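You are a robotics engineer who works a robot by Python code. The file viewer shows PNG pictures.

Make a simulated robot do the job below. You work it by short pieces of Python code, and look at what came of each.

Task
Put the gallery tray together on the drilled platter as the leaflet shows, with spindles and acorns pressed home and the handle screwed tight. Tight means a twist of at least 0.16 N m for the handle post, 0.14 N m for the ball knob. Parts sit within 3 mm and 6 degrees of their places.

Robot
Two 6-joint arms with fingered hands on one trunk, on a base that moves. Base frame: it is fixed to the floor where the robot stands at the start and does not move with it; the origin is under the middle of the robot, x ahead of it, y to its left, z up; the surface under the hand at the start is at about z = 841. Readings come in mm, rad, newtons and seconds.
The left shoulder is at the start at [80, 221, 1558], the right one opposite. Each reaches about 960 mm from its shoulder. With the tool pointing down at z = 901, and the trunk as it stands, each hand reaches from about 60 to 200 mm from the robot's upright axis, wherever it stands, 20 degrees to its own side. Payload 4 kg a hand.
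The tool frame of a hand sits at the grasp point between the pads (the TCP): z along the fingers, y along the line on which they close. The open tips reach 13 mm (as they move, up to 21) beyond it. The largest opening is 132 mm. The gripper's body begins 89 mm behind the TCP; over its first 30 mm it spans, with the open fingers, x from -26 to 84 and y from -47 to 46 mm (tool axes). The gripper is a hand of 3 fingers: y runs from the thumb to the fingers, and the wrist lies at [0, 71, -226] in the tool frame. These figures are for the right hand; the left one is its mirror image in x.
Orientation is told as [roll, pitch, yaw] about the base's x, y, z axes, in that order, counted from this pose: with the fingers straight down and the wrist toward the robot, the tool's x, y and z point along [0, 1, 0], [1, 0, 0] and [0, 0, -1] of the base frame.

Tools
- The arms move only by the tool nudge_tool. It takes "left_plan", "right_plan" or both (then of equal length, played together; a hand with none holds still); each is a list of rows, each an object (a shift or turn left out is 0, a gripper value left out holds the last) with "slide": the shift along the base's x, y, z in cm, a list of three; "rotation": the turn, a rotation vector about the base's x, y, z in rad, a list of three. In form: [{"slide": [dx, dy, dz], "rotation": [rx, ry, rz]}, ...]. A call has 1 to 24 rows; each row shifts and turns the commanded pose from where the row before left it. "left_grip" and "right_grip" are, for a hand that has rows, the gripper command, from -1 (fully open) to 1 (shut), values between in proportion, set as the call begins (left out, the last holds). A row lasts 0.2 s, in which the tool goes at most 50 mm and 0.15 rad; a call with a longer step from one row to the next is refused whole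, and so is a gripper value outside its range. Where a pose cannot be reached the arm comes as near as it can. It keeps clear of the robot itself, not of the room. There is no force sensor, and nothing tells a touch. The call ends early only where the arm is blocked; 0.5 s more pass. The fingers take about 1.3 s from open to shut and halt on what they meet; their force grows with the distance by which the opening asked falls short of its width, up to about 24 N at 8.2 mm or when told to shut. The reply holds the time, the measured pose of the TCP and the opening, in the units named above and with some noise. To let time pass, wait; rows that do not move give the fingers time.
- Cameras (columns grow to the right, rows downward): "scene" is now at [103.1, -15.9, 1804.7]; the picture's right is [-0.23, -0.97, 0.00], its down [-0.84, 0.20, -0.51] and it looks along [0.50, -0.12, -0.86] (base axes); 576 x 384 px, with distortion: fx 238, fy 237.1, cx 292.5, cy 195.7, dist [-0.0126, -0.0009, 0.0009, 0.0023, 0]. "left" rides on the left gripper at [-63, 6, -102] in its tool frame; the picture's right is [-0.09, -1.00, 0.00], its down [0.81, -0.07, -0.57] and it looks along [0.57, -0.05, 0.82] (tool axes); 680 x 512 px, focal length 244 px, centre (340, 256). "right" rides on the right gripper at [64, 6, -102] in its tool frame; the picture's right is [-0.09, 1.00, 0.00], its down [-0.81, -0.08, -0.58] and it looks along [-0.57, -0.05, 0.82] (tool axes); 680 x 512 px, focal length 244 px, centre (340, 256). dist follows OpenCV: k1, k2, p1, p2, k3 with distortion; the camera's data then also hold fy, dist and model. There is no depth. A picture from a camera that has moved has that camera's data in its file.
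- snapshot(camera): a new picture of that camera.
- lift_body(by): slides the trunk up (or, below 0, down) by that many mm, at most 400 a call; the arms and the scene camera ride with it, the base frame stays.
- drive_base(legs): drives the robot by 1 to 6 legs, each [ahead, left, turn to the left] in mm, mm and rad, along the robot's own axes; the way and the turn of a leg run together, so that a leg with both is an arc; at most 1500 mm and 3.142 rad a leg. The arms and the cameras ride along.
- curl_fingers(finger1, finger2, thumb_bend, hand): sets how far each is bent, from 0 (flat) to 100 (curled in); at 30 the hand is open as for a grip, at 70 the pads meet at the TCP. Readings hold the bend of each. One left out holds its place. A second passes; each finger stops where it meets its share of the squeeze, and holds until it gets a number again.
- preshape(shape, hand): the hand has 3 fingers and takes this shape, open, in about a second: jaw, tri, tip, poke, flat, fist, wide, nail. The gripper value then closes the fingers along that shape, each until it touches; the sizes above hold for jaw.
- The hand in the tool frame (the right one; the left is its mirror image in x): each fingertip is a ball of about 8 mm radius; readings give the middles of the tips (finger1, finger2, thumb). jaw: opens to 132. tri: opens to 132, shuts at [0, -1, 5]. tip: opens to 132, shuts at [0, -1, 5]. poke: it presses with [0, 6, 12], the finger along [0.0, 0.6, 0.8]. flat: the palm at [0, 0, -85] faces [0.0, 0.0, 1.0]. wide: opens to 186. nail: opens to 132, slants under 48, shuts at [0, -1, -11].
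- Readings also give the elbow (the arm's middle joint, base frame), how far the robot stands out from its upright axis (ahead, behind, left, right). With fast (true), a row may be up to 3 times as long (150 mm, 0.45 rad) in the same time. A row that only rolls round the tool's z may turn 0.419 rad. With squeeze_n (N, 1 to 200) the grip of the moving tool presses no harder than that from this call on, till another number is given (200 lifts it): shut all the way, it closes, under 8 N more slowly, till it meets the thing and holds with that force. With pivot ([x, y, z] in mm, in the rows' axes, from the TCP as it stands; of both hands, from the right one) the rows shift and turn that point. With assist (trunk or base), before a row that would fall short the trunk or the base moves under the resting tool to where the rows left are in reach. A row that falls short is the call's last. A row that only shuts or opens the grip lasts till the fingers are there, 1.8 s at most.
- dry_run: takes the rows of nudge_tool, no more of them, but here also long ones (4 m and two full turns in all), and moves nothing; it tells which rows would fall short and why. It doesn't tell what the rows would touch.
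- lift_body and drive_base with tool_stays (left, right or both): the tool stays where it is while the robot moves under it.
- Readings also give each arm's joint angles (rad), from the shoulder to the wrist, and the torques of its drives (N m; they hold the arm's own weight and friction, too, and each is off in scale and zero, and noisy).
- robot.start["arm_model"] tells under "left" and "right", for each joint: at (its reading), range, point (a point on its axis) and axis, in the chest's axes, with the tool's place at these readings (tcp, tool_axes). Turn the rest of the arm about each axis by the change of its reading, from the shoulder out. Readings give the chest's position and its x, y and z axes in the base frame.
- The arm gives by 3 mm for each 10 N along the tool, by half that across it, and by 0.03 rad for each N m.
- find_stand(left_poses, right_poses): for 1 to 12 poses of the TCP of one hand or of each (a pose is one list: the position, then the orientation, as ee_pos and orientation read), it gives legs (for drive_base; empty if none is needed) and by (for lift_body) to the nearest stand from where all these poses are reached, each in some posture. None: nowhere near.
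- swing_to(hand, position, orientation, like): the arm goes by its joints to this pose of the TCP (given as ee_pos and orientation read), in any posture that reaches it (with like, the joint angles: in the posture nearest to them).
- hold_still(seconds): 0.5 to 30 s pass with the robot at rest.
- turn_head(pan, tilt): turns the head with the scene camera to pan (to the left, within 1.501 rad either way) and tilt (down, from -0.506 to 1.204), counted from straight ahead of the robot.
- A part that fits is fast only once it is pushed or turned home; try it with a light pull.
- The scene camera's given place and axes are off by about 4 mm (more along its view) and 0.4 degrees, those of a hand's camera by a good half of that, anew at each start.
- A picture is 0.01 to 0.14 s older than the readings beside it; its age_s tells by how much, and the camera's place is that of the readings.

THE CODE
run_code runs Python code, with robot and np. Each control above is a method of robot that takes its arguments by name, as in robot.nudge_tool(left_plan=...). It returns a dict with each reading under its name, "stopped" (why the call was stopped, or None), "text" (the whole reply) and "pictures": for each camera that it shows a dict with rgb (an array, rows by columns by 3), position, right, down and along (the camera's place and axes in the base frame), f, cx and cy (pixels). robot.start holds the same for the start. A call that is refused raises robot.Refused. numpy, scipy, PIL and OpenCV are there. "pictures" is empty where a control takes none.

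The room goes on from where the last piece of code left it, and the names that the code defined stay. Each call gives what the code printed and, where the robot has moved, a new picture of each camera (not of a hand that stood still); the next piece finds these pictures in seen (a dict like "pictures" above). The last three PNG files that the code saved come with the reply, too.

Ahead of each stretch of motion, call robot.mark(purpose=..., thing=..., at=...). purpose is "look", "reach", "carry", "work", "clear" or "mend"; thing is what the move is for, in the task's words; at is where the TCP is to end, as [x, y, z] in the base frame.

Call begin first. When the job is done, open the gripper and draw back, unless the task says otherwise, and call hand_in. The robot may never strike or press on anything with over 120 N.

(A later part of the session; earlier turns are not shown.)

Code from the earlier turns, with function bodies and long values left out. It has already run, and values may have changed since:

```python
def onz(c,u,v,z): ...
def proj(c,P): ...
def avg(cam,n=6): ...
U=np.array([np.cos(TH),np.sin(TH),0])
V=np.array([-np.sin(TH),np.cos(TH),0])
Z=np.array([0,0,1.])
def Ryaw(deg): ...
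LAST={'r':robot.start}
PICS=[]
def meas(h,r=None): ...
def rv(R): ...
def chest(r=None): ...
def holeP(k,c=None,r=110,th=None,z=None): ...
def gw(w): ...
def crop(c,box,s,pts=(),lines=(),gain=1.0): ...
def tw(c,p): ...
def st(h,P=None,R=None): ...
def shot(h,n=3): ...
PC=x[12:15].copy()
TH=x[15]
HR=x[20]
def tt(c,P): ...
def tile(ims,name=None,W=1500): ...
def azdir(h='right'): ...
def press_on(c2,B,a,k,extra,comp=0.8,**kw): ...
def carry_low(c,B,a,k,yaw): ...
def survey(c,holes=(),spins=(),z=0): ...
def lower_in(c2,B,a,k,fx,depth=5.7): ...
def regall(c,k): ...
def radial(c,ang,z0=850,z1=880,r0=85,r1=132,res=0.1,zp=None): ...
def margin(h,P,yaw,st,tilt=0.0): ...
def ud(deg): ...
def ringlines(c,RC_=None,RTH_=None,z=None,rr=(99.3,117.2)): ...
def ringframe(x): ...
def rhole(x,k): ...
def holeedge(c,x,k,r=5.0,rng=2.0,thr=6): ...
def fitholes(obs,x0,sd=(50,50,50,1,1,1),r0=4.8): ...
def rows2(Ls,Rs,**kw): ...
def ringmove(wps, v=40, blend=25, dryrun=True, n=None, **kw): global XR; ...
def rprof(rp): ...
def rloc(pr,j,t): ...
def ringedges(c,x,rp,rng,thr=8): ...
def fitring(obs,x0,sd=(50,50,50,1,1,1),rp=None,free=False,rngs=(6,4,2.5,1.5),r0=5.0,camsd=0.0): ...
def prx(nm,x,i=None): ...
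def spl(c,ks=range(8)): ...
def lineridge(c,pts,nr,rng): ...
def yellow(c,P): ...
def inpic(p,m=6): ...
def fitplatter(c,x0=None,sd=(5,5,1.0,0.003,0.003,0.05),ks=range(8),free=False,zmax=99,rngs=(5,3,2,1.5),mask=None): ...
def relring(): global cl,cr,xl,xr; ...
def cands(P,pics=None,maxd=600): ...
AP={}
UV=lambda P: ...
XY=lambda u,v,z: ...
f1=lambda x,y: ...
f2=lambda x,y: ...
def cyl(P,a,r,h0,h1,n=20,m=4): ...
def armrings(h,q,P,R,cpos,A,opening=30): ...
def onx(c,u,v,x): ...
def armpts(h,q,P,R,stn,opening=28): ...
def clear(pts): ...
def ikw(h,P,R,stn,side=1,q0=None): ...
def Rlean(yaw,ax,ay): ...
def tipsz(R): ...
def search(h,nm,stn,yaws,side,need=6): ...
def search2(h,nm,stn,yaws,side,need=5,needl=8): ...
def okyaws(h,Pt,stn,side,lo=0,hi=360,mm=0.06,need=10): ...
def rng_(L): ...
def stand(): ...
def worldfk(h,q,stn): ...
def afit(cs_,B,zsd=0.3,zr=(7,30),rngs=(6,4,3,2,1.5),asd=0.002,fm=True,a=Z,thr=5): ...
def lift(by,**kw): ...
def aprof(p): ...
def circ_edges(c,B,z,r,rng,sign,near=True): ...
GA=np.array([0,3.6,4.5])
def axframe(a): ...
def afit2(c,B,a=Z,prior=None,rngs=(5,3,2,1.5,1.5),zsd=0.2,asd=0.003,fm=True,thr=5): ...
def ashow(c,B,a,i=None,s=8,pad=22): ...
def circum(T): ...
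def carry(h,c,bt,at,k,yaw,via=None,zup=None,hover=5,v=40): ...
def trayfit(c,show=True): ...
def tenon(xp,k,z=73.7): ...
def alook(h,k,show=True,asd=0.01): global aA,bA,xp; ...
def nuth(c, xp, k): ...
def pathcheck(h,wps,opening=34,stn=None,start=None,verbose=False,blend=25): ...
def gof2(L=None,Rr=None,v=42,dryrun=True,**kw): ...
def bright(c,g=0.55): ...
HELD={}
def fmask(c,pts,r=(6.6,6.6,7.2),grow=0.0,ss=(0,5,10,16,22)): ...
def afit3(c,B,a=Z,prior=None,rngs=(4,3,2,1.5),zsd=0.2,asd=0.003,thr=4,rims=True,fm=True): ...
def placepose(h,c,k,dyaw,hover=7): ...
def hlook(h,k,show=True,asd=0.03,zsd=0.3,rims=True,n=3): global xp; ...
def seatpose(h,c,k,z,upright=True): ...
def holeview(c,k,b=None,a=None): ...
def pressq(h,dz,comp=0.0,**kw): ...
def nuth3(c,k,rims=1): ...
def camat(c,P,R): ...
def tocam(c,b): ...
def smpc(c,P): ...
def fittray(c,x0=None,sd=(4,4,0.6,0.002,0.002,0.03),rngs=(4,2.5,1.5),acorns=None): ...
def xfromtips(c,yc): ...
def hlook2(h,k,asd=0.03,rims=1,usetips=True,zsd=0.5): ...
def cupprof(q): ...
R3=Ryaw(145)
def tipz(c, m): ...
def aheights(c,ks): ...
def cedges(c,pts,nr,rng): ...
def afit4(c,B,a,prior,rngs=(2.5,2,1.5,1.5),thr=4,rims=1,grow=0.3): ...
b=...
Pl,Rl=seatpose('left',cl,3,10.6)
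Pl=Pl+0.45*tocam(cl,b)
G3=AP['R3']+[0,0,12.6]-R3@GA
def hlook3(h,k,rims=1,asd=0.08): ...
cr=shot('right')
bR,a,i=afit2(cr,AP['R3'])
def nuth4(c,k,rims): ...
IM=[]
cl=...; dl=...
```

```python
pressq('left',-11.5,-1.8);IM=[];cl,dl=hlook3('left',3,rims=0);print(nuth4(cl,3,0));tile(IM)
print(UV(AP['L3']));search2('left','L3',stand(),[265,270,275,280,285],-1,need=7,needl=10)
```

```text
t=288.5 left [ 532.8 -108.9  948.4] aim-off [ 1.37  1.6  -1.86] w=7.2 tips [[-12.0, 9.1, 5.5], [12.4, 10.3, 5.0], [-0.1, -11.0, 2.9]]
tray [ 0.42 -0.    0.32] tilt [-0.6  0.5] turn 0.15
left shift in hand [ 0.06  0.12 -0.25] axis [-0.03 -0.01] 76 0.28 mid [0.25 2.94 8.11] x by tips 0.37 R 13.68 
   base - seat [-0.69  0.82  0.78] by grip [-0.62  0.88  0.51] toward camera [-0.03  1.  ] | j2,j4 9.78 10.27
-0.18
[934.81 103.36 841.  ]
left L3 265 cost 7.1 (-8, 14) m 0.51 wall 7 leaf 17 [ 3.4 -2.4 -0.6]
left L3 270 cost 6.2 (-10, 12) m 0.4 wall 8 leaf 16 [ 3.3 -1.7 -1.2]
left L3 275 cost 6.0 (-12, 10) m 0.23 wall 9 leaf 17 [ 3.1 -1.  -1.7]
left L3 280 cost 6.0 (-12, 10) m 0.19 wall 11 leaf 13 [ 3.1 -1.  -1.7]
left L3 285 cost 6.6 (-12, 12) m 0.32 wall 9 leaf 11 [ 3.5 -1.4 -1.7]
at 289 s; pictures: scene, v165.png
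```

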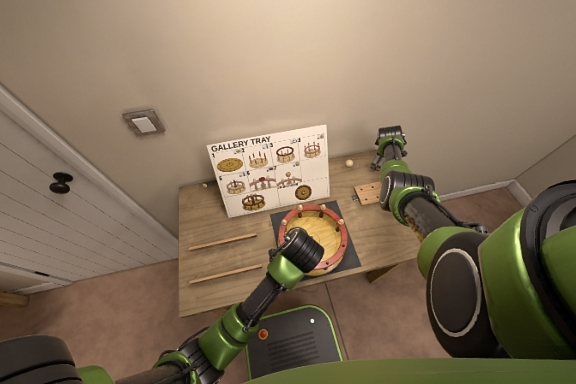

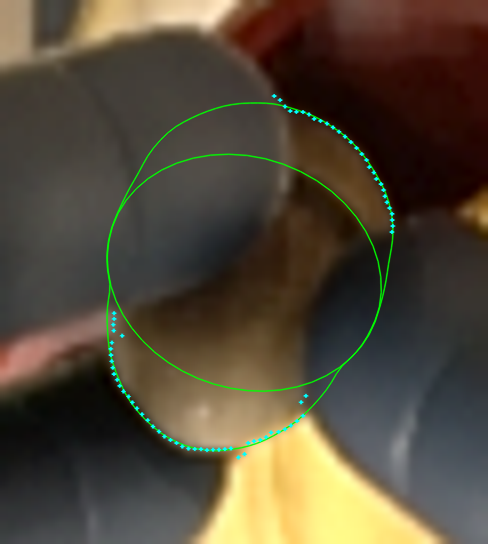

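```python
ADONE=[7,6,1,0,3]
robot.mark(purpose='reach',thing='acorn',at=[float(x) for x in cr['tp']])
rows2([(0,0,0)],[(0,0,0)],left_grip=gw(32),right_grip=1,squeeze_n=10);st('left');st('right')
cl=shot('left');cr=shot('right',4)
b,a,i=afit4(cr,bR,Z,lambda b,a:np.r_[(b[2]-841)/0.2,a[:2]/0.02]);m=tt(cr,b+13*a);print('right moved',b-bR,a,'mid',m,xfromtips(cr,m[1]),tipz(cr,0));HELD['right']=(tt(cr,b),cr['tR'].T@Z)
tile([ashow(i['c'],b,a,i,8,12)])
RL=Rlean(272,-11,11);GL=AP['L3']+[0,0,13.6]-RL@GA
Wl=[(cl['tp']+[0,0,42],cl['tR']),(XY(640,20,990),Ryaw(215)),(XY(800,125,965),Rlean(250,-4,6)),(GL-85*RL[:,2]-15*U,RL),(GL-28*RL[:,2],RL)]
Pr,Rr=placepose('right',cr,4,10,hover=9)
Wr=[(cr['tp']+[0,0,55],cr['tR']),(XY(700,-520,980),Ryaw(147)),(np.r_[Pr[:2],992]-50*V,Rr),(Pr+[0,0,20],Rr),(Pr,Rr)]
o1=pathcheck('left',Wl+[(GL,RL)],32);o2=pathcheck('right',Wr,15)
print(o1[:,2].round())
```

```text
t=290.2 left [ 531.9 -110.3  950.7] aim-off [0.47 0.2  0.44] w=30.8 tips [[-12.3, 23.6, 4.9], [12.1, 24.0, 6.0], [0.8, -24.8, 4.1]]
t=290.2 right [ 977.8 -485.7  857.5] aim-off [ 0.91 -2.04 -2.44] w=7.3 tips [[12.5, 11.5, 4.7], [-11.8, 10.6, 5.4], [0.5, -10.6, 3.3]]
right moved [0.66 0.03 0.07] [-0.02  0.01  1.  ] mid [0.45 3.71 4.21] 0.2750725300205195 13.98659403484606
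margin 0.31 wall 8 leaflet 17 over ring 7 | at end [  0.3   7.7  16.8 999. ]
margin 0.05 wall 47 leaflet 148 over ring 21 | at end [  0.1 429.3 275.   21.3]
[239. 251. 253. 245. 234. 222. 211. 200. 189. 178. 167. 156. 145. 132. 120. 110. 103.  93.  81.  75.  70.  62.  57.  53.  57.  64.  60.  43.  27.  17.]
at 290 s; pictures: scene, right, left, v166.png
```

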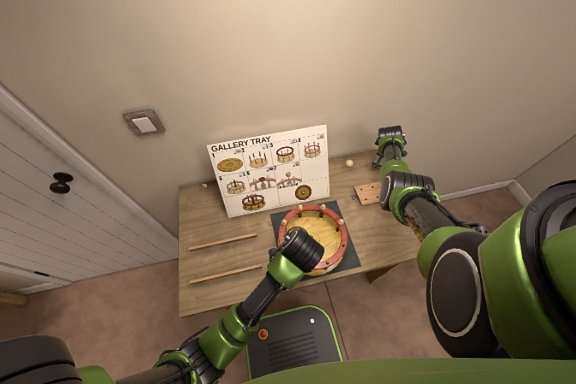

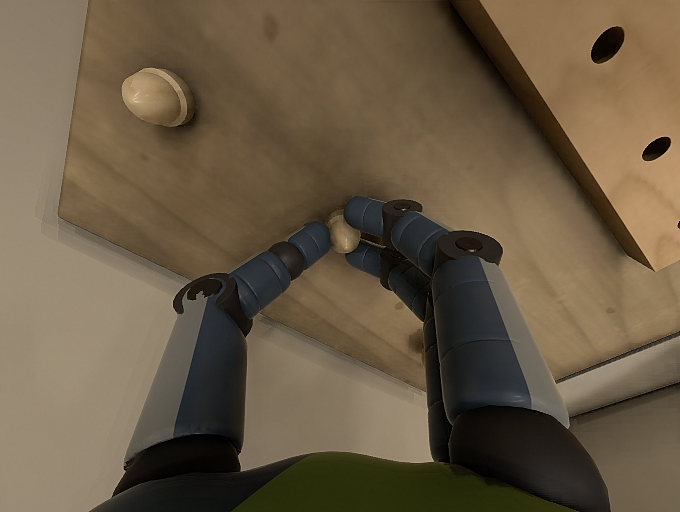

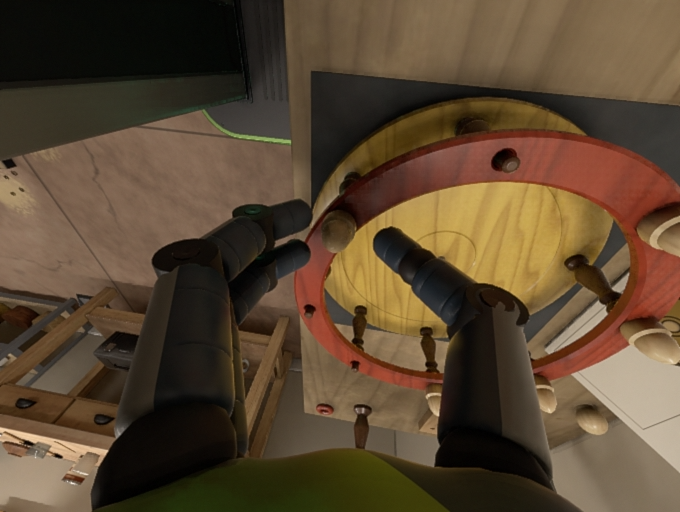

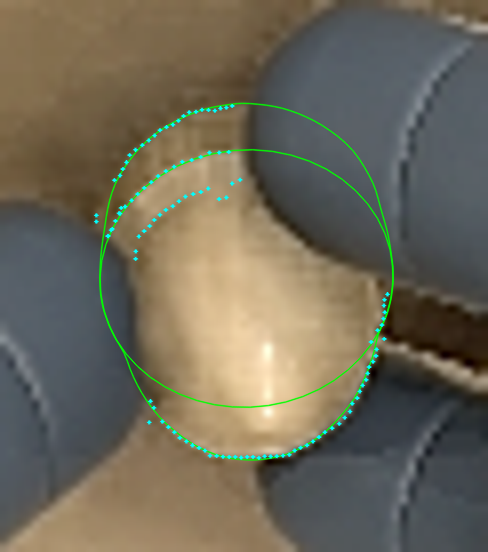

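```python
s0=stand()
for dv,du in ((0,0),(-130,0),(-170,0),(-150,-20)):
    sn=(s0[0]+dv*V[0]+du*U[0],s0[1]+dv*V[1]+du*U[1],s0[2],s0[3])
    for k in (4,5):
        print(dv,du,k,[(yw,round(float(ikw('right',holeP(k,PC,HR,TH,950),Ryaw(yw),sn,1)[0]),2)) for yw in range(120,205,10)])
    print('   R4',[(yw,round(float(ikw('right',AP['R4']+[0,0,17.5],Ryaw(yw),sn,1)[0]),2)) for yw in range(120,175,10)])
print(ikw('right',holeP(4,PC,HR,TH,950),Ryaw(155),s0,1))
```

```text
0 0 4 [(120, 0.04), (130, 0.15), (140, 0.21), (150, 0.19), (160, 0.17), (170, 0.15), (180, 0.14), (190, 0.13), (200, 0.01)]
0 0 5 [(120, 0.26), (130, 0.25), (140, 0.23), (150, 0.21), (160, 0.2), (170, 0.19), (180, 0.03), (190, -0.22), (200, -0.48)]
   R4 [(120, -0.18), (130, -0.16), (140, -0.13), (150, -0.11), (160, -0.26), (170, -0.54)]
-130 0 4 [(120, -0.29), (130, -0.15), (140, -0.01), (150, 0.08), (160, 0.19), (170, 0.31), (180, 0.29), (190, 0.27), (200, 0.25)]
-130 0 5 [(120, -0.05), (130, 0.05), (140, 0.16), (150, 0.28), (160, 0.3), (170, 0.27), (180, 0.25), (190, 0.24), (200, 0.23)]
   R4 [(120, 0.37), (130, 0.48), (140, 0.55), (150, 0.31), (160, 0.02), (170, -0.27)]
-170 0 4 [(120, -0.35), (130, -0.22), (140, -0.08), (150, 0.02), (160, 0.13), (170, 0.25), (180, 0.36), (190, 0.34), (200, 0.32)]
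-170 0 5 [(120, -0.14), (130, -0.0), (140, 0.09), (150, 0.2), (160, 0.31), (170, 0.33), (180, 0.3), (190, 0.29), (200, 0.27)]
   R4 [(120, 0.53), (130, 0.61), (140, 0.63), (150, 0.38), (160, 0.11), (170, -0.16)]
-150 -20 4 [(120, -0.28), (130, -0.14), (140, -0.01), (150, 0.08), (160, 0.19), (170, 0.31), (180, 0.35), (190, 0.33), (200, 0.31)]
-150 -20 5 [(120, -0.06), (130, 0.04), (140, 0.15), (150, 0.26), (160, 0.36), (170, 0.33), (180, 0.31), (190, 0.29), (200, 0.25)]
   R4 [(120, -0.01), (130, 0.32), (140, 0.43), (150, 0.4), (160, 0.1), (170, -0.2)]
(np.float64(0.17621601637152207), array([-0.58, -0.56,  0.  ,  2.39, -0.64, -1.54, -2.02]))
at 290 s; pictures: none, as the robot has not moved
```

```python
Pr,Rr=placepose('right',cr,5,3,hover=9)
Wr=[(cr['tp']+[0,0,55],cr['tR']),(XY(700,-540,975),Ryaw(147)),(np.r_[Pr[:2],985]-45*V,Rr),(Pr+[0,0,18],Rr),(Pr,Rr)]
o2=pathcheck('right',Wr,15)
if o2[:,0].min()>0.08:
    robot.mark(purpose='carry',thing='acorn',at=[float(x) for x in Pr-[0,0,16.4]])
    gof2((cl,Wl),(cr,Wr),v=42);st('left');st('right')
    IM=[];cr,dr=hlook3('right',5)
    cl=shot('left',5);bL,a,i=afit2(bright(cl),AP['L3']);print('L3',bL,UV(bL),i['n'],i['rms'],'in tool',tt(cl,bL+[0,0,13.6]));AP['L3']=np.r_[bL[:2],841]
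    tile(IM+[holeview(cr,5),ashow(bright(cl),bL,a,i,6,20)])
```

```text
margin 0.14 wall 47 leaflet 159 over ring 21 | at end [  0.2 389.2 239.2  21.4]
t=295.4 left [892.3 290.4 887.4] aim-off [0.66 2.17 2.53] w=30.8 tips [[-12.3, 23.6, 4.9], [12.1, 24.0, 6.0], [0.8, -24.8, 4.1]]
t=295.4 right [ 586.7 -256.8  961.1] aim-off [ 2.33 -2.46 -1.64] w=6.4 tips [[12.1, 10.0, 5.3], [-12.1, 9.9, 4.7], [-0.3, -10.3, 3.4]]
tray [ 0.64 -0.32  0.92] tilt [0.2 0.3] turn -0.02
right shift in hand [0.13 0.02 1.16] axis [-0.05  0.02] 107 0.34 mid [0.8  4.13 5.39] x by tips 0.03 R 13.52 
   base - seat [ 1.01 -0.52 15.09] by grip [ 1.09 -0.41 16.25] toward camera [-0.59 -0.81] | j2,j4 -1.2 5.86
L3 [898.71 278.85 841.07] [935.23 103.88 841.07] 94 0.15856819072631526 in tool [-1.83  4.64 35.09]
at 295 s; pictures: scene, right, left, v167.png
```

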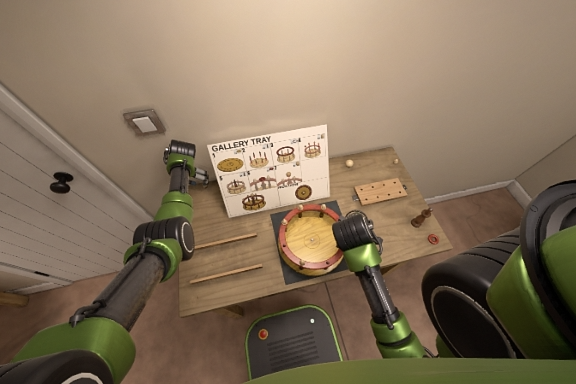

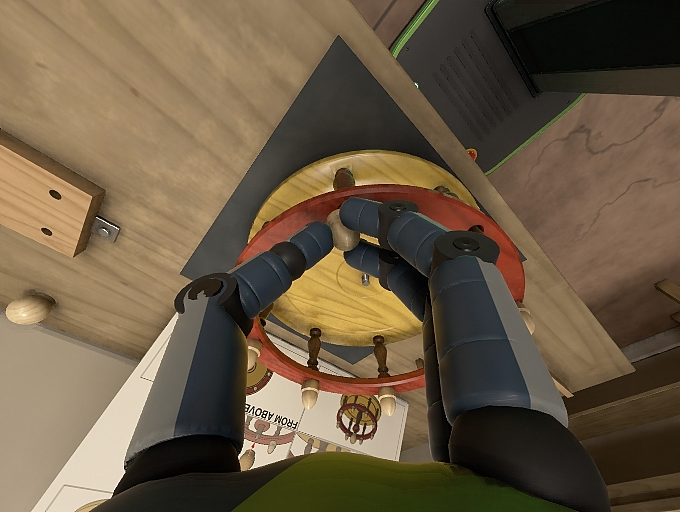

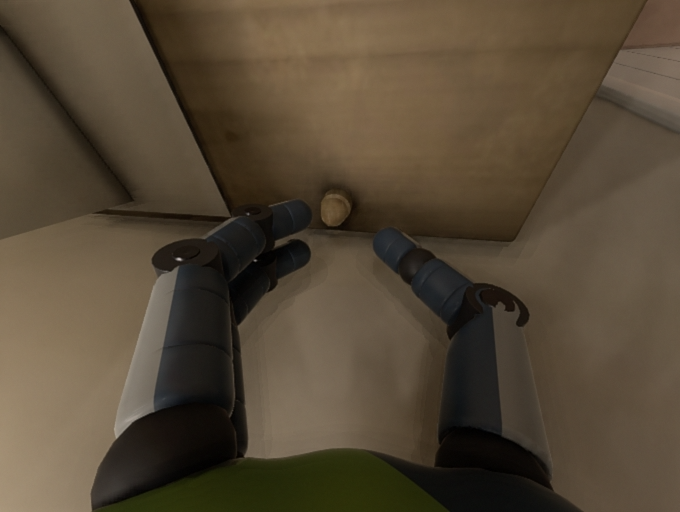

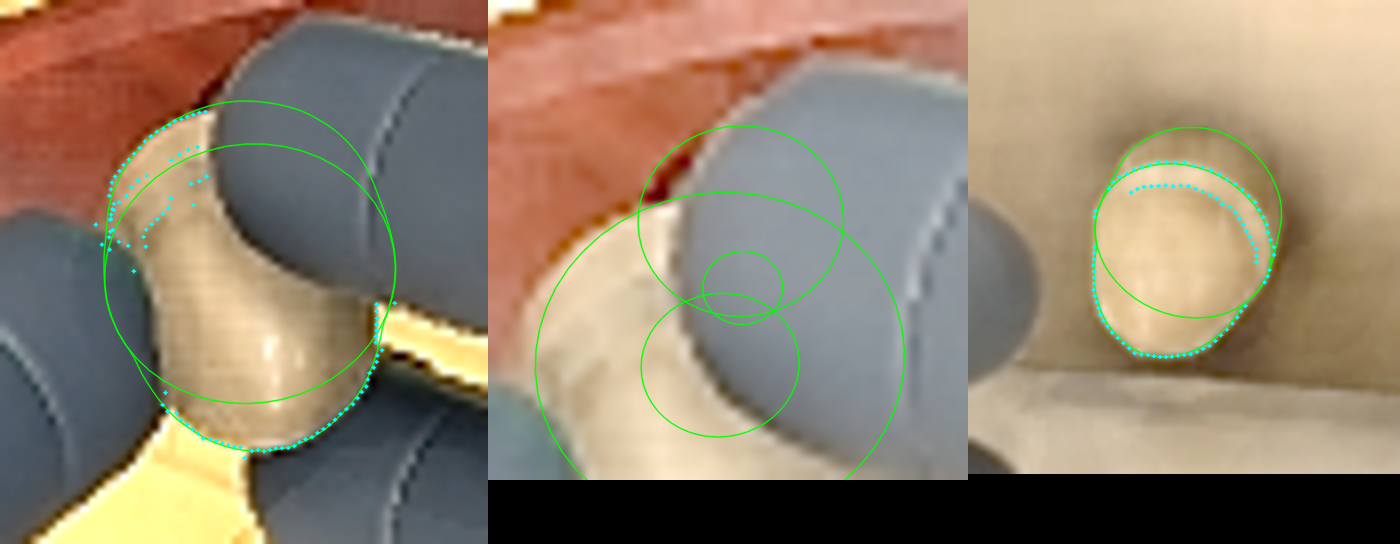

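```python
print('table back edge',[UV(onz(cl,u,v,841)).round(1) for u,v in ((310,229),(512,241))],'leaflet foot',UV(onz(cl,231,215,841)).round(1))
b=cr['b']+1.0*cr['ray'];a=cr['a']*0.7+0.3*Z;a/=np.linalg.norm(a);HELD['right']=(tt(cr,b),cr['tR'].T@a)
Pr,Rr=seatpose('right',cr,5,10.4);Pr=Pr+0.45*tocam(cr,b)
GL=AP['L3']+[0,0,13.6]-RL@(GA+[0,-0.5,0]);pathcheck('left',[(GL,RL)],31)
gof2((cl,[(GL-15*RL[:,2],RL),(GL,RL)]),(cr,[(Pr+[0,0,2],Rr),(Pr,Rr)]),v=16);st('left');st('right')
IM=[];cr,dr=hlook3('right',5)
cl=shot('left',5);bL,a,i=afit2(bright(cl),AP['L3']);print('L3',bL,UV(bL),i['n'],i['rms'],'in tool',tt(cl,bL+[0,0,13.6]))
tile(IM+[holeview(cr,5),ashow(bright(cl),bL,a,i,6,20)])
```

```text
table back edge [array([961.3,  80.2, 841. ]), array([959.8, 213.9, 841. ])] leaflet foot [952.8  17.8 841. ]
margin 0.34 wall 7 leaflet 17 over ring 999 | at end [  0.3   7.3  16.7 999. ]
t=296.9 left [897.7 284.2 859.1] aim-off [1.82 3.07 3.85] w=31.0 tips [[-12.3, 23.6, 4.9], [12.1, 24.0, 6.0], [-0.5, -24.6, 4.0]]
t=296.9 right [ 582.6 -257.1  957.2] aim-off [-0.91 -2.32 -1.6 ] w=6.4 tips [[12.1, 10.0, 5.3], [-12.1, 9.9, 4.7], [-0.3, -10.3, 3.4]]
tray [ 0.06 -0.42 -0.27] tilt [-0.3  0.8] turn 0.01
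right shift in hand [-0.29 -0.97 -0.27] axis [-0.08  0.02] 108 0.32 mid [0.33 4.01 6.08] x by tips 0.03 R 13.52 
   base - seat [-0.65 -0.07 10.7 ] by grip [-1.63  0.19 10.46] toward camera [-0.55 -0.84] | j2,j4 0.12 5.9
L3 [896.8  279.2  841.03] [933.41 104.58 841.03] 107 0.18814696074489942 in tool [-2.85  3.5   4.84]
at 297 s; pictures: scene, right, left, v168.png
```

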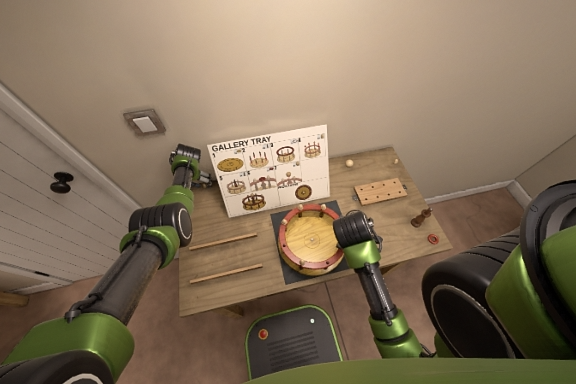

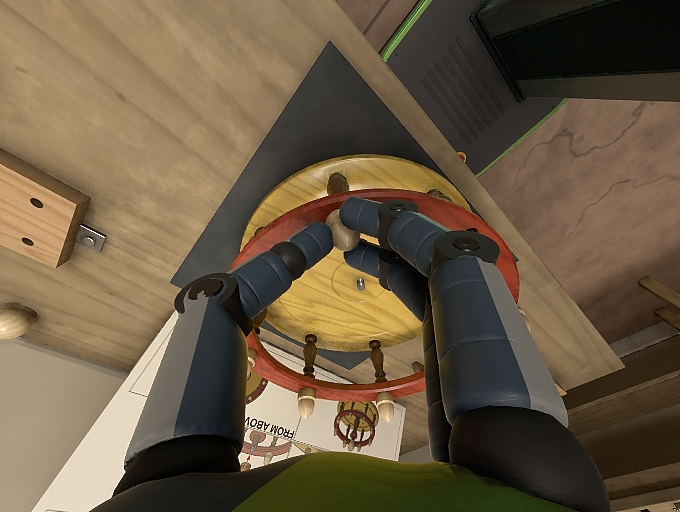

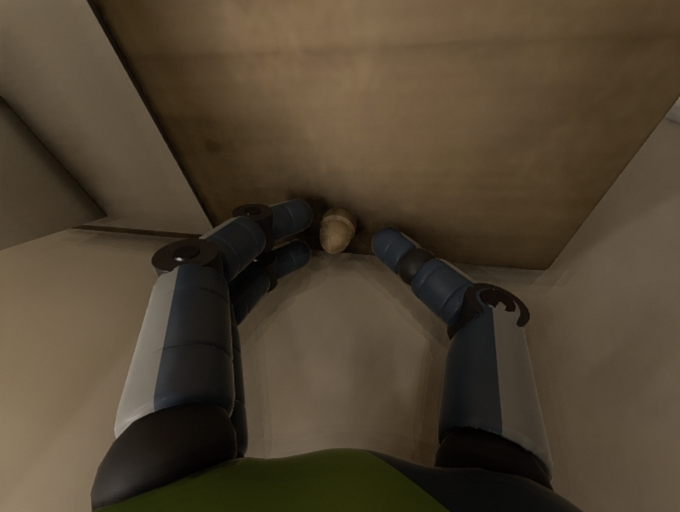

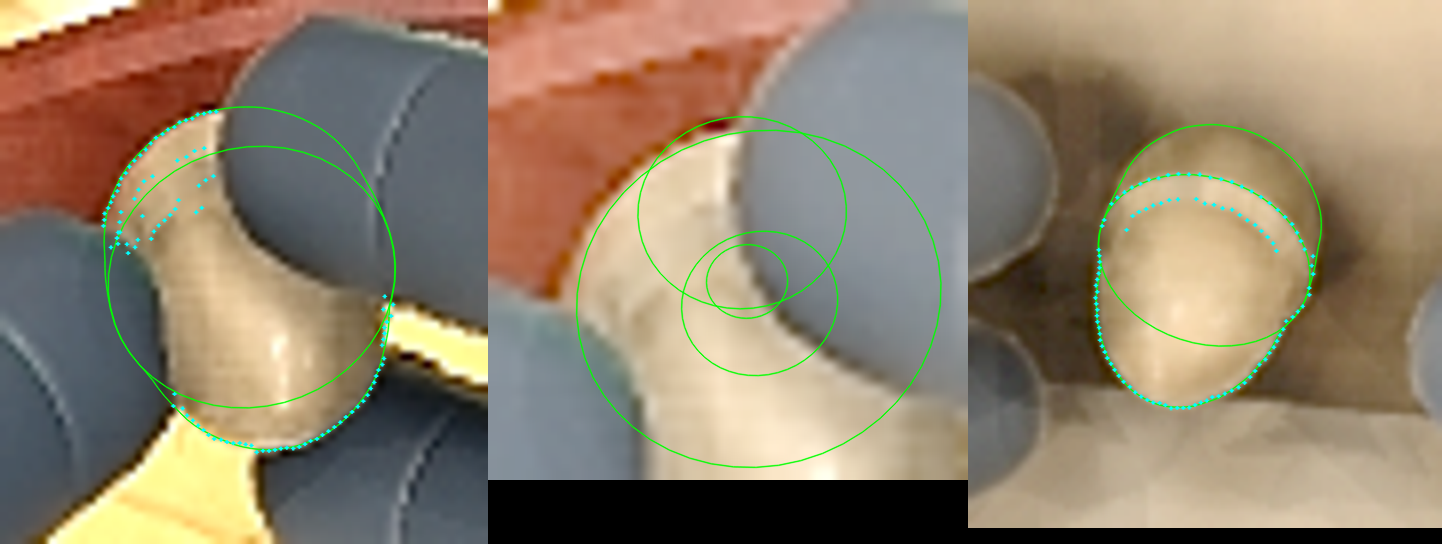

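```python
ims=[];m0=tt(cr,cr['b']+13*cr['a'])
for rims in (0,-1,1):
    b,a,i=afit4(cr,cr['b'],cr['a'],lambda b,a:np.r_[(tt(cr,b+13*a)[0]-0.2)/0.3,(tt(cr,b+13*a)[2]-6.3)/0.8,a[:2]/0.3],rims=rims)
    print(rims,'mid',tt(cr,b+13*a),'axis',a,'base-seat',b-tenon(cr['xp'],5,66.3),i['n'],round(i['rms'],2));ims.append(ashow(i['c'],b,a,i,9,6))
ims.append(crop(bright(cr,0.8),(318,200,368,256),9))
tile(ims)
```

```text
0 mid [0.16 4.03 6.3 ] axis [-0.08  0.03  1.  ] base-seat [-0.57 -0.   10.49] 78 0.26
-1 mid [0.07 4.07 6.42] axis [-0.08  0.04  1.  ] base-seat [-0.57  0.03 10.37] 107 0.3
1 mid [0.25 4.02 6.2 ] axis [-0.09  0.03  1.  ] base-seat [-0.59 -0.03 10.59] 109 0.33
at 297 s; pictures: v169.png
```

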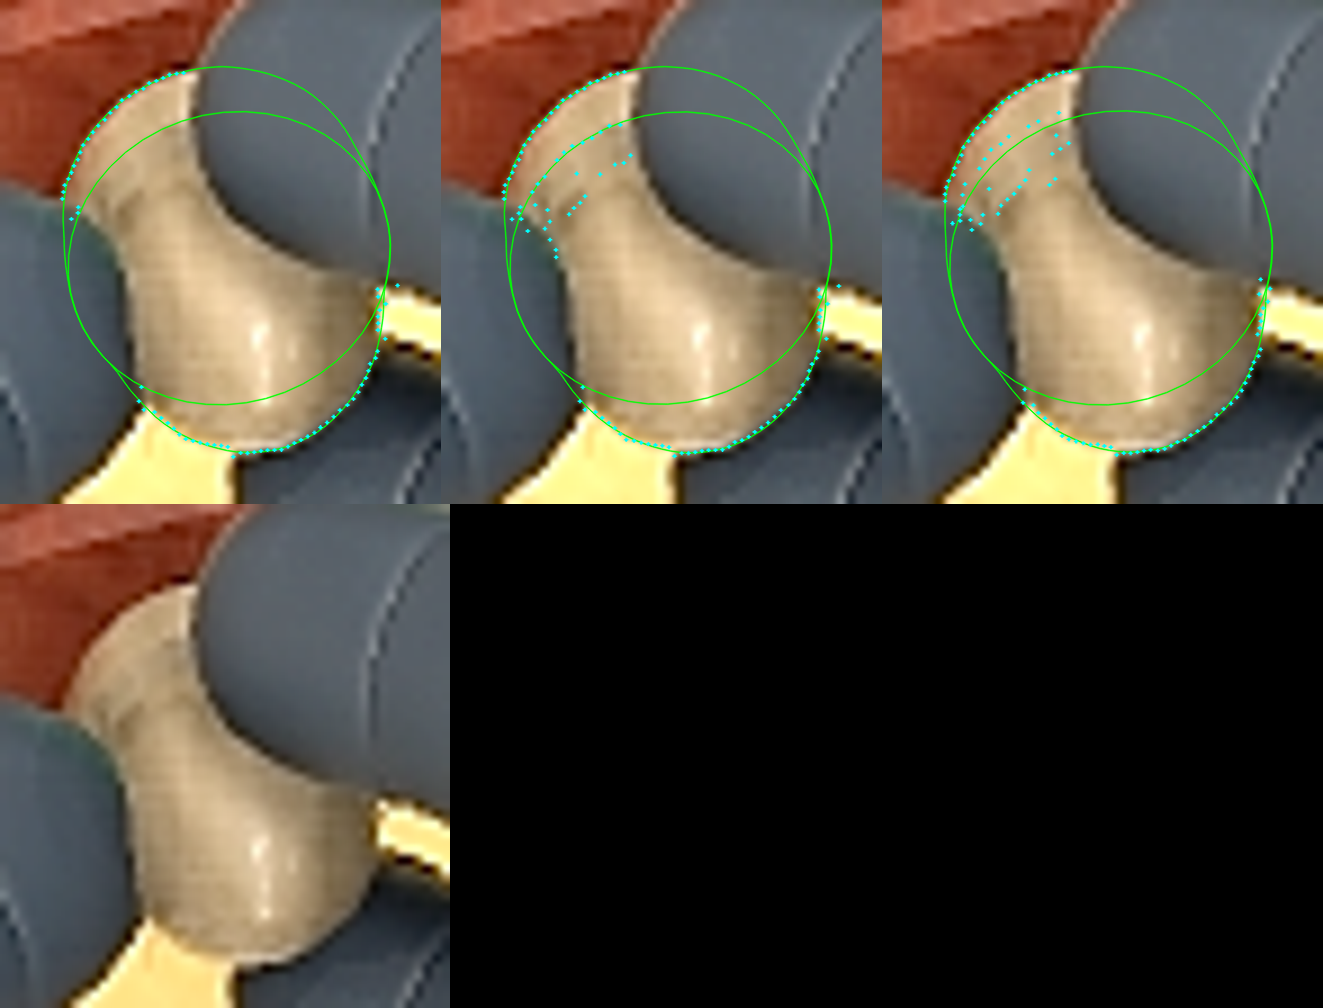

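```python
HELD['right']=(tt(cr,b),cr['tR'].T@a)
robot.mark(purpose='work',thing='acorn',at=[float(x) for x in cr['tp']-dr])
rows2([tuple(-1.7*U+[0,0,-0.3]),(0,0,0),(0,0,0)],[(0,-0.3,-2.0),(0,0,-2),(0,0,-2)]);st('left');st('right')
IM=[];cr,dr=hlook3('right',5,rims=0)
cl=shot('left',5);bL,a,i=afit2(bright(cl),AP['L3']);print('L3',bL,UV(bL),i['n'],i['rms'],'in tool',tt(cl,bL+[0,0,13.6]))
tile(IM)
```

```text
t=297.9 left [899.4 281.9 860.2] aim-off [5.19 1.09 5.25] w=31.1 tips [[-12.3, 23.6, 4.9], [12.1, 24.0, 6.0], [-0.2, -25.1, 4.1]]
t=297.9 right [ 584.1 -256.7  951.8] aim-off [ 0.59 -1.62 -1.  ] w=6.4 tips [[12.1, 10.0, 5.3], [-12.1, 9.9, 4.7], [-0.3, -10.3, 3.4]]
tray [-0.31 -0.24  0.13] tilt [-0.1  0.8] turn 0.05
right shift in hand [-0.02  0.01  0.1 ] axis [-0.08  0.03] 77 0.24 mid [0.19 4.02 6.29] x by tips 0.02 R 13.52 
   base - seat [ 0.14 -0.18  4.96] by grip [ 0.14 -0.21  5.05] toward camera [-0.55 -0.84] | j2,j4 -0.39 5.75
L3 [898.81 277.88 841.07] [935.14 102.91 841.07] 104 0.21312870796795477 in tool [-2.36  2.66  5.75]
at 298 s; pictures: scene, right, v170.png
```

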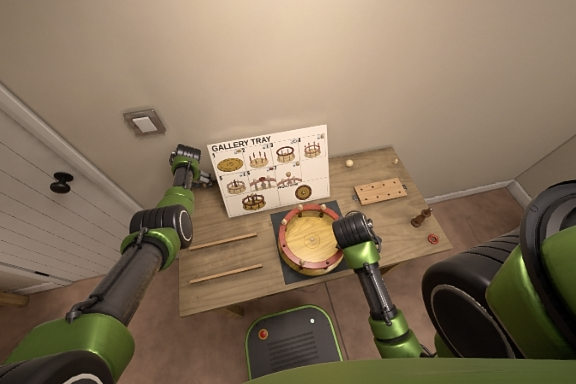

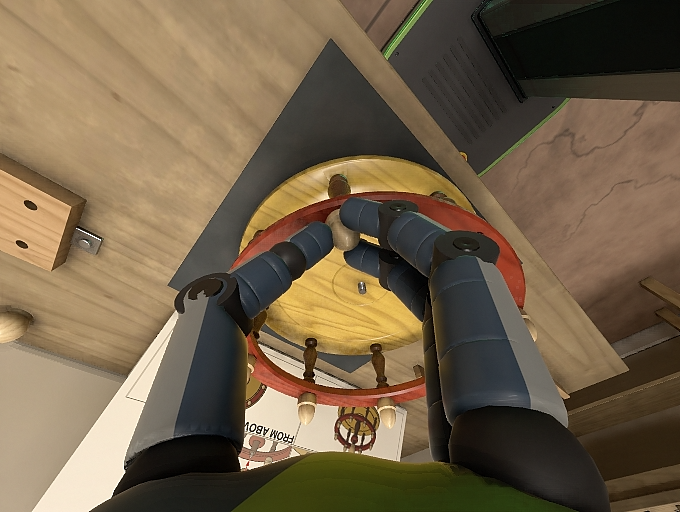

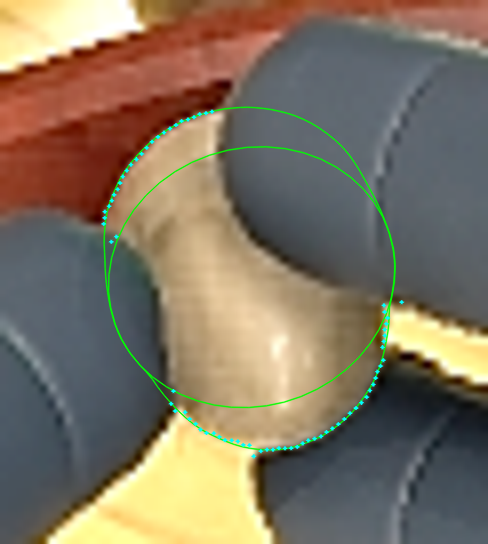

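```python
for p_ in [p_ for p_ in PICS if p_['h']=='left'][-4:]:
    rd=p_['rd'];print(rd['time'],rd['left_joint angles'],rd['left_joint torques'],rd['chest position'],p_['tp']-p_['cmd'][0],rv(p_['tR']@p_['cmd'][1].T)*1000)
P,R=meas('left');q=LAST['r']['left_joint angles'];pts=armpts('left',q,P,R,stand(),31);print(clear(pts))
u=pts@U;print('nearest to wall',tt(cl,pts[u.argmax()]),'lowest',pts[:,2].min())
cs3=avg('scene');cp,A_=chest()
tile([crop(cs3,(130,110,290,250),9,lines=[proj(cs3,l) for l in armrings('left',q,P,R,cp,A_,31)][:16])])
```

```text
290.2 [-1.018, -0.058, 0.0, 2.028, -0.435, -1.595, -2.211] [-2.37, 7.83, 0.75, 9.17, -0.5, 0.11, -0.13] [220.2, -80.2, 1462.5] [ 0.34 -0.49  0.36] [-1.7   0.03 -3.51]
295.4 [-0.014, 0.688, 0.0, 0.766, -0.51, -1.241, -1.527] [-1.72, 20.57, 0.66, 9.27, -0.52, -0.08, -0.16] [220.3, -76.9, 1462.1] [1.9  1.59 3.1 ] [ 1.27 -0.07 -2.24]
296.9 [-0.024, 0.777, 0.0, 0.513, -0.543, -1.107, -1.429] [-3.15, 17.6, 0.85, 6.3, 0.27, -0.1, -0.24] [219.0, -78.5, 1464.0] [2.69 2.54 3.93] [ 1.65 -0.03  0.11]
297.9 [-0.026, 0.764, 0.0, 0.539, -0.541, -1.114, -1.433] [-3.12, 14.55, 0.7, 5.22, 0.13, -0.62, -0.29] [219.2, -78.7, 1464.0] [5.72 0.85 5.22] [ 3.4  -4.84 -0.58]
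(np.float64(6.523542202742192), np.float64(11.165084560772264))
nearest to wall [ 27.4  -38.17 -89.24] lowest 843.1905637085038
at 298 s; pictures: v171.png
```

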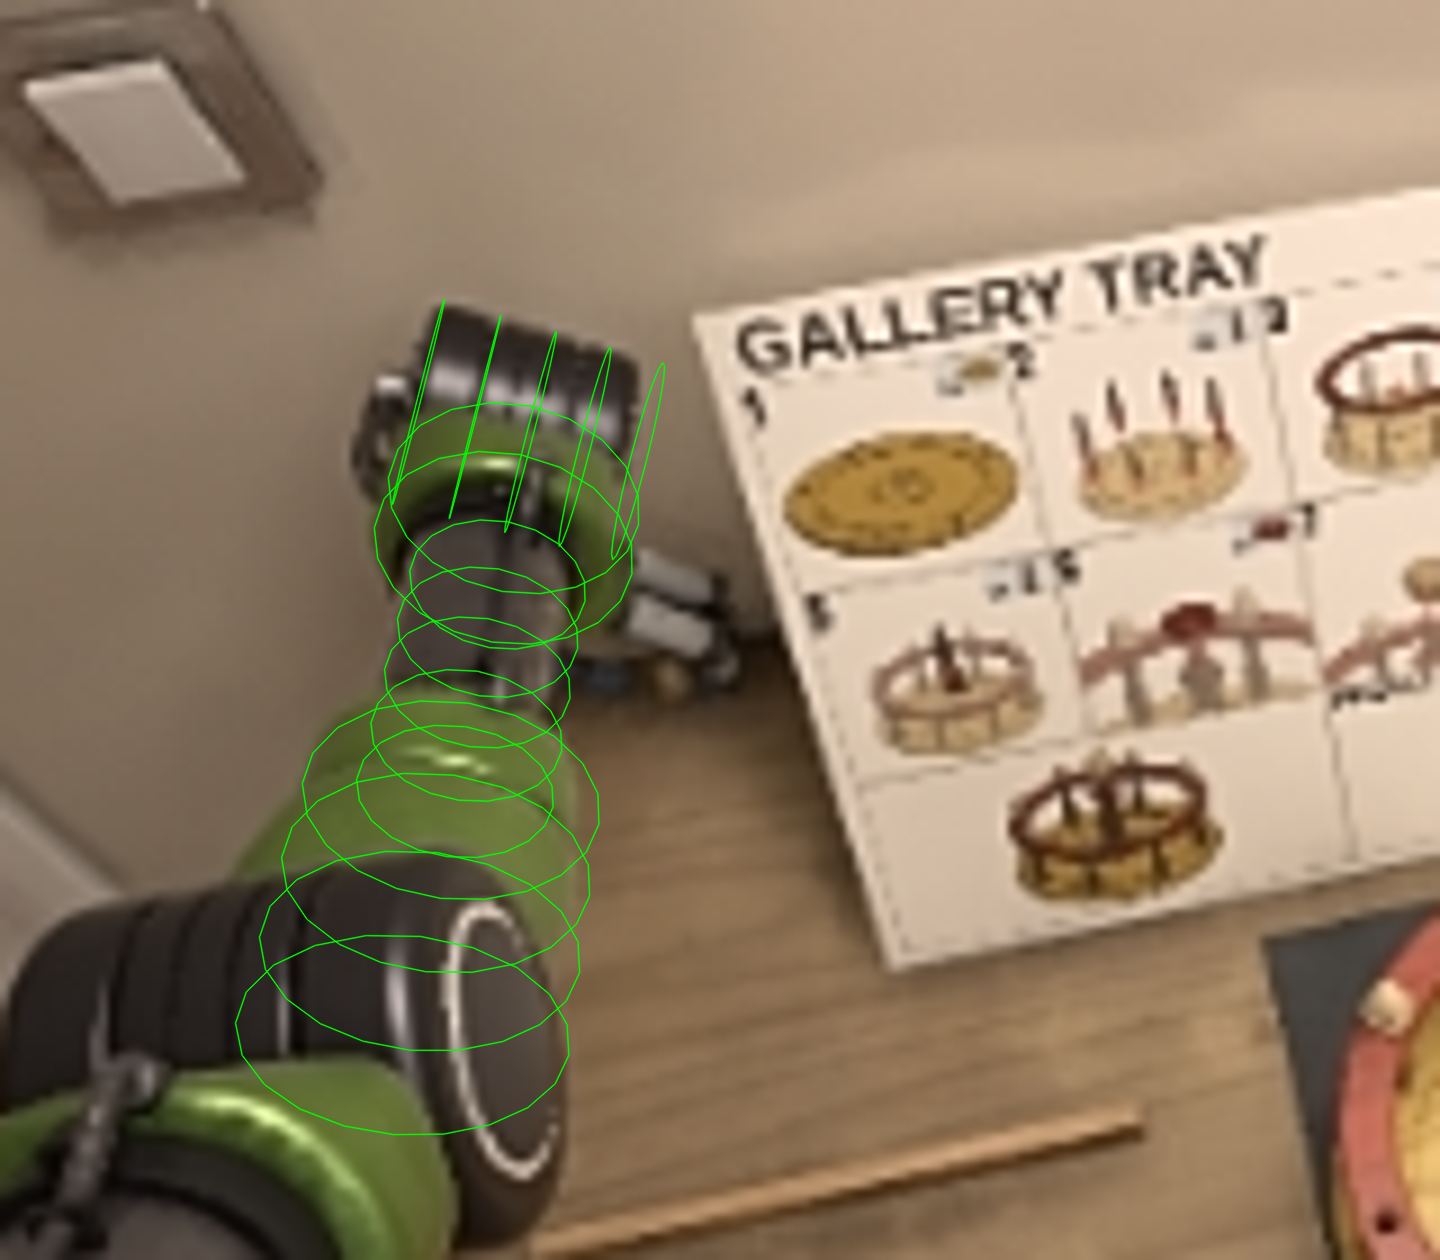

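```python
az=azdir('right')
rows2([(0.4,0,1.4),(0.4,0,1.2),(0,0,0)],[tuple((-az*0.6+[0,0,-7.5])/3)]*3,left_grip=gw(21),squeeze_n=11);st('left');st('right')
IM=[];cr,dr=hlook3('right',5,rims=0);print(nuth4(cr,5,0))
cl=shot('left',5);bL,a,i=afit2(bright(cl),AP['L3']);print('L3',bL,UV(bL),i['n'],i['rms'],'in tool',tt(cl,bL+[0,0,13.6]),cl['rd']['left_joint torques'])
tile(IM+[ashow(bright(cl),bL,a,i,6,20)])
```

```text
t=299.2 left [895.6 281.4 859.7] aim-off [0.59 0.59 2.15] w=20.6 tips [[-11.5, 18.3, 4.6], [12.2, 17.9, 5.1], [0.0, -18.8, 3.8]]
t=299.2 right [ 584.1 -257.   947.5] aim-off [ 1.19 -1.86  2.2 ] w=6.6 tips [[12.0, 9.7, 3.9], [-12.4, 9.4, 3.8], [-0.1, -11.1, 3.2]]
tray [-0.08 -0.53  0.38] tilt [0.5 0.3] turn 0.01
right shift in hand [-0.02 -0.13 -0.24] axis [-0.04  0.01] 78 0.24 mid [0.12 3.23 5.89] x by tips 0.07 R 13.65 
   base - seat [-0.33  0.16  0.98] by grip [-0.46  0.21  0.75] toward camera [-0.55 -0.84] | j2,j4 -2.2 3.16
1.06
L3 [899.08 278.22 841.13] [935.47 103.19 841.13] 104 0.2492156792928423 in tool [0.09 2.3  5.66] [-1.66, 20.84, 0.96, 7.8, -0.5, -0.16, -0.14]
at 299 s; pictures: scene, right, left, v172.png
```

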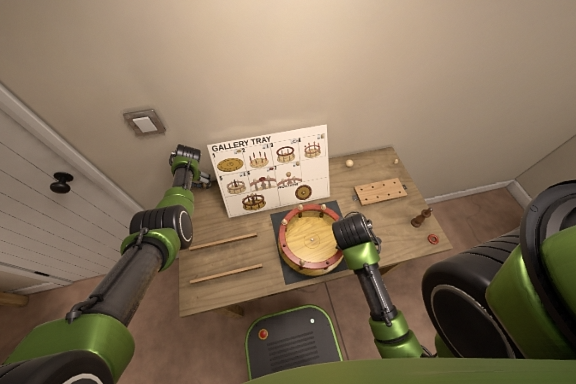

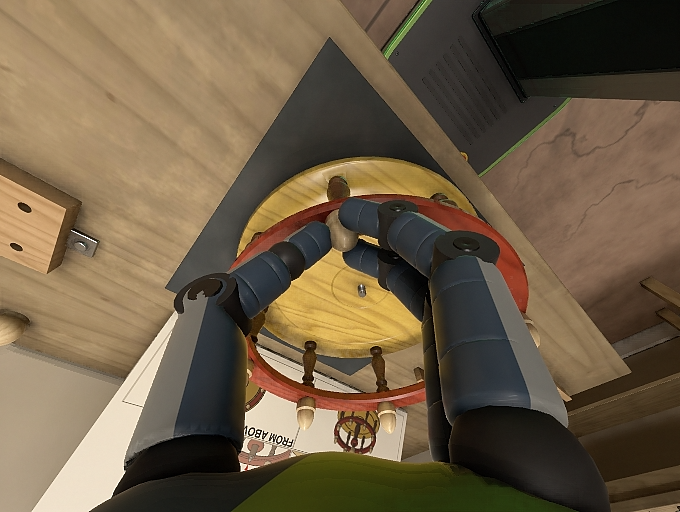

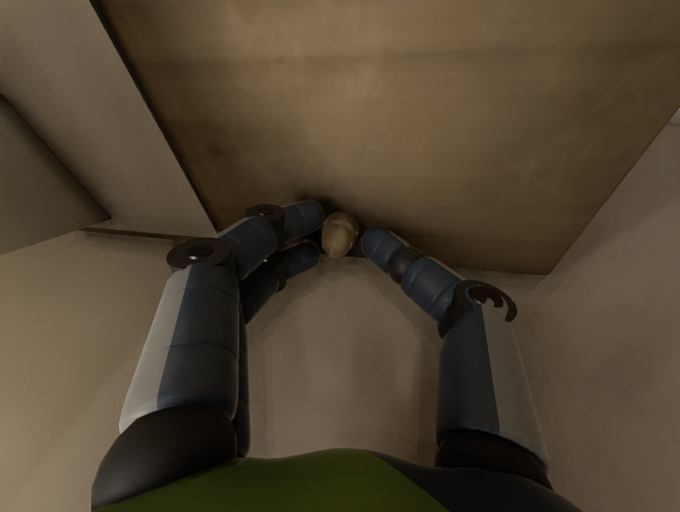

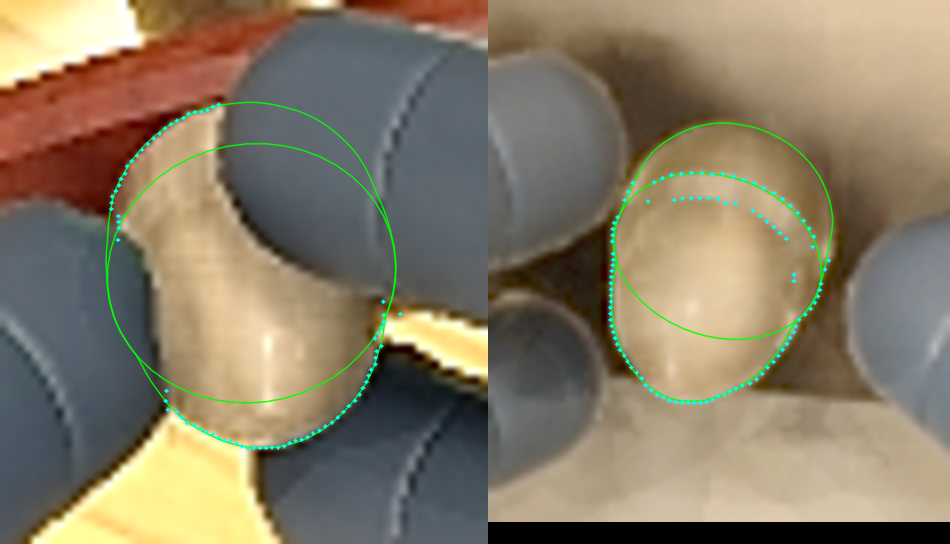

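```python
pressq('right',5.5,1.2);IM=[];cr,dr=hlook3('right',5,rims=0);print(nuth4(cr,5,0))
az=azdir('right')
rows2([(0,0,-0.9),(0,0,0),(0,0,0),(0,0,0)],[tuple((az*1.8+[0,0,12.5])/4)]*4);st('left');st('right')
cr,dr=hlook3('right',5,rims=0);print(nuth4(cr,5,0))
cl=shot('left',5);bL,a,i=afit2(bright(cl),AP['L3']);print('L3',bL,'in tool',tt(cl,bL+[0,0,13.6]),cl['rd']['left_joint torques'])
tile(IM)
```

```text
t=300.3 right [ 584.  -255.9  946.2] aim-off [ 2.28 -0.65  6.4 ] w=8.7 tips [[12.0, 9.7, 3.9], [-12.4, 9.4, 3.8], [-0.1, -11.1, 3.2]]
tray [-0.27 -0.11  0.36] tilt [1.3 0.6] turn -0.0
right shift in hand [-0.08 -0.57 -1.13] axis [-0.06  0.01] 78 0.21 mid [0.05 3.03 5.02] x by tips 0.07 R 13.65 
   base - seat [-0.13  0.2   0.78] by grip [-0.69  0.44 -0.33] toward camera [-0.56 -0.83] | j2,j4 -5.95 0.02
1.2
t=301.6 left [896.9 282.1 859. ] aim-off [1.89 1.29 2.35] w=20.3 tips [[-11.5, 18.3, 4.6], [12.2, 17.9, 5.1], [-0.1, -19.5, 4.0]]
t=301.6 right [ 583.  -258.   949.6] aim-off [-0.51 -2.93 -2.7 ] w=5.8 tips [[12.3, 10.2, 4.8], [-11.4, 10.3, 4.8], [-0.9, -10.2, 3.7]]
tray [-1.37 -0.94  0.38] tilt [-0.1  1. ] turn -0.36
right shift in hand [0.04 1.29 0.84] axis [-0.01 -0.02] 77 0.28 mid [0.27 4.23 6.95] x by tips -0.03 R 13.58 
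   base - seat [-0.93 -0.26  1.54] by grip [ 0.21 -0.92  2.34] toward camera [-0.52 -0.85] | j2,j4 0.11 7.48
0.36
L3 [898.15 279.1  841.08] in tool [-1.32  2.19  4.93] [-2.67, 19.01, 0.72, 7.2, -0.23, 0.28, 0.0]
at 302 s; pictures: scene, v173.png
```

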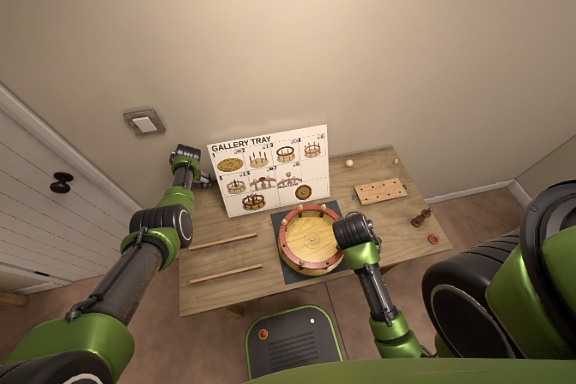

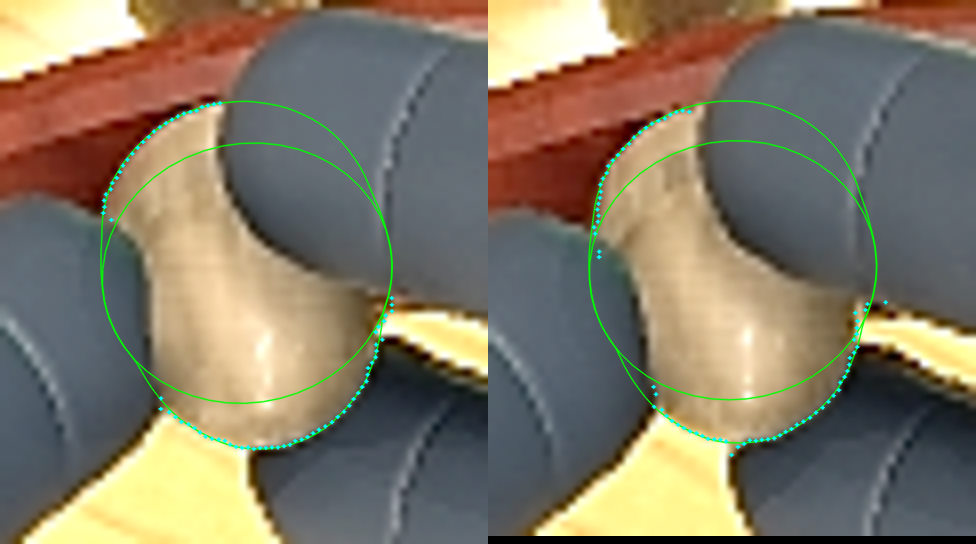

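```python
ADONE=[7,6,1,0,3,5]
robot.mark(purpose='reach',thing='acorn',at=[float(x) for x in cl['tp']])
rows2([(0,0,0)],[(0,0,0)],left_grip=1,right_grip=gw(32),squeeze_n=8);st('left');st('right')
cr=shot('right');cr['xp'],it=fittray(cr,acorns=[7,6,1,0,3]);prx('tray',cr['xp']-np.r_[PC,0,0,TH]);ims=aheights(cr,[5,0,1])
PC=np.r_[cr['xp'][:2],PC[2]];TH=cr['xp'][5]
cl=shot('left',6)
for rims in (0,1):
    b,a,i=afit4(cl,bL,Z,lambda b,a:np.r_[(b[2]-841)/0.2,a[:2]/0.05],rims=rims,rngs=(3.5,2.5,2,1.5),thr=2.5);m=tt(cl,b+13*a);print('left moved',b-bL,a,'mid',m,xfromtips(cl,m[1]),tipz(cl,0));ims.append(ashow(bright(cl),b,a,i,8,12))
tile(ims)
```

```text
t=302.8 left [896.1 281.6 858.3] aim-off [1.09 0.79 1.65] w=8.9 tips [[-12.9, 11.3, 5.2], [11.9, 11.6, 5.6], [-0.1, -12.6, 4.1]]
t=302.8 right [ 584.3 -258.8  952.2] aim-off [ 0.79 -3.73 -0.1 ] w=30.7 tips [[12.6, 23.9, 5.0], [-11.1, 24.3, 4.8], [-0.1, -24.4, 4.4]]
tray [-0.15 -0.88  0.37] tilt [ 2.  -0.1] turn -0.21
acorn 5 [-0.35  0.28  0.41] [-0.02 -0.03] 155 0.31
acorn 0 [ 0.35 -0.28  0.42] [-0.01  0.03] 125 0.39
acorn 1 [ 0.31 -0.14  0.75] [-0.   -0.01] 128 0.36
left moved [-0.23 -1.23 -0.  ] [0.01 0.02 1.  ] mid [-0.44  2.38  4.85] 0.11339902530166206 14.833197950704957
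left moved [-0.26 -1.23  0.12] [-0.    0.02  1.  ] mid [-0.64  2.37  4.69] 0.11355731982384103 14.833197950704957
at 303 s; pictures: scene, right, left, v174.png
```

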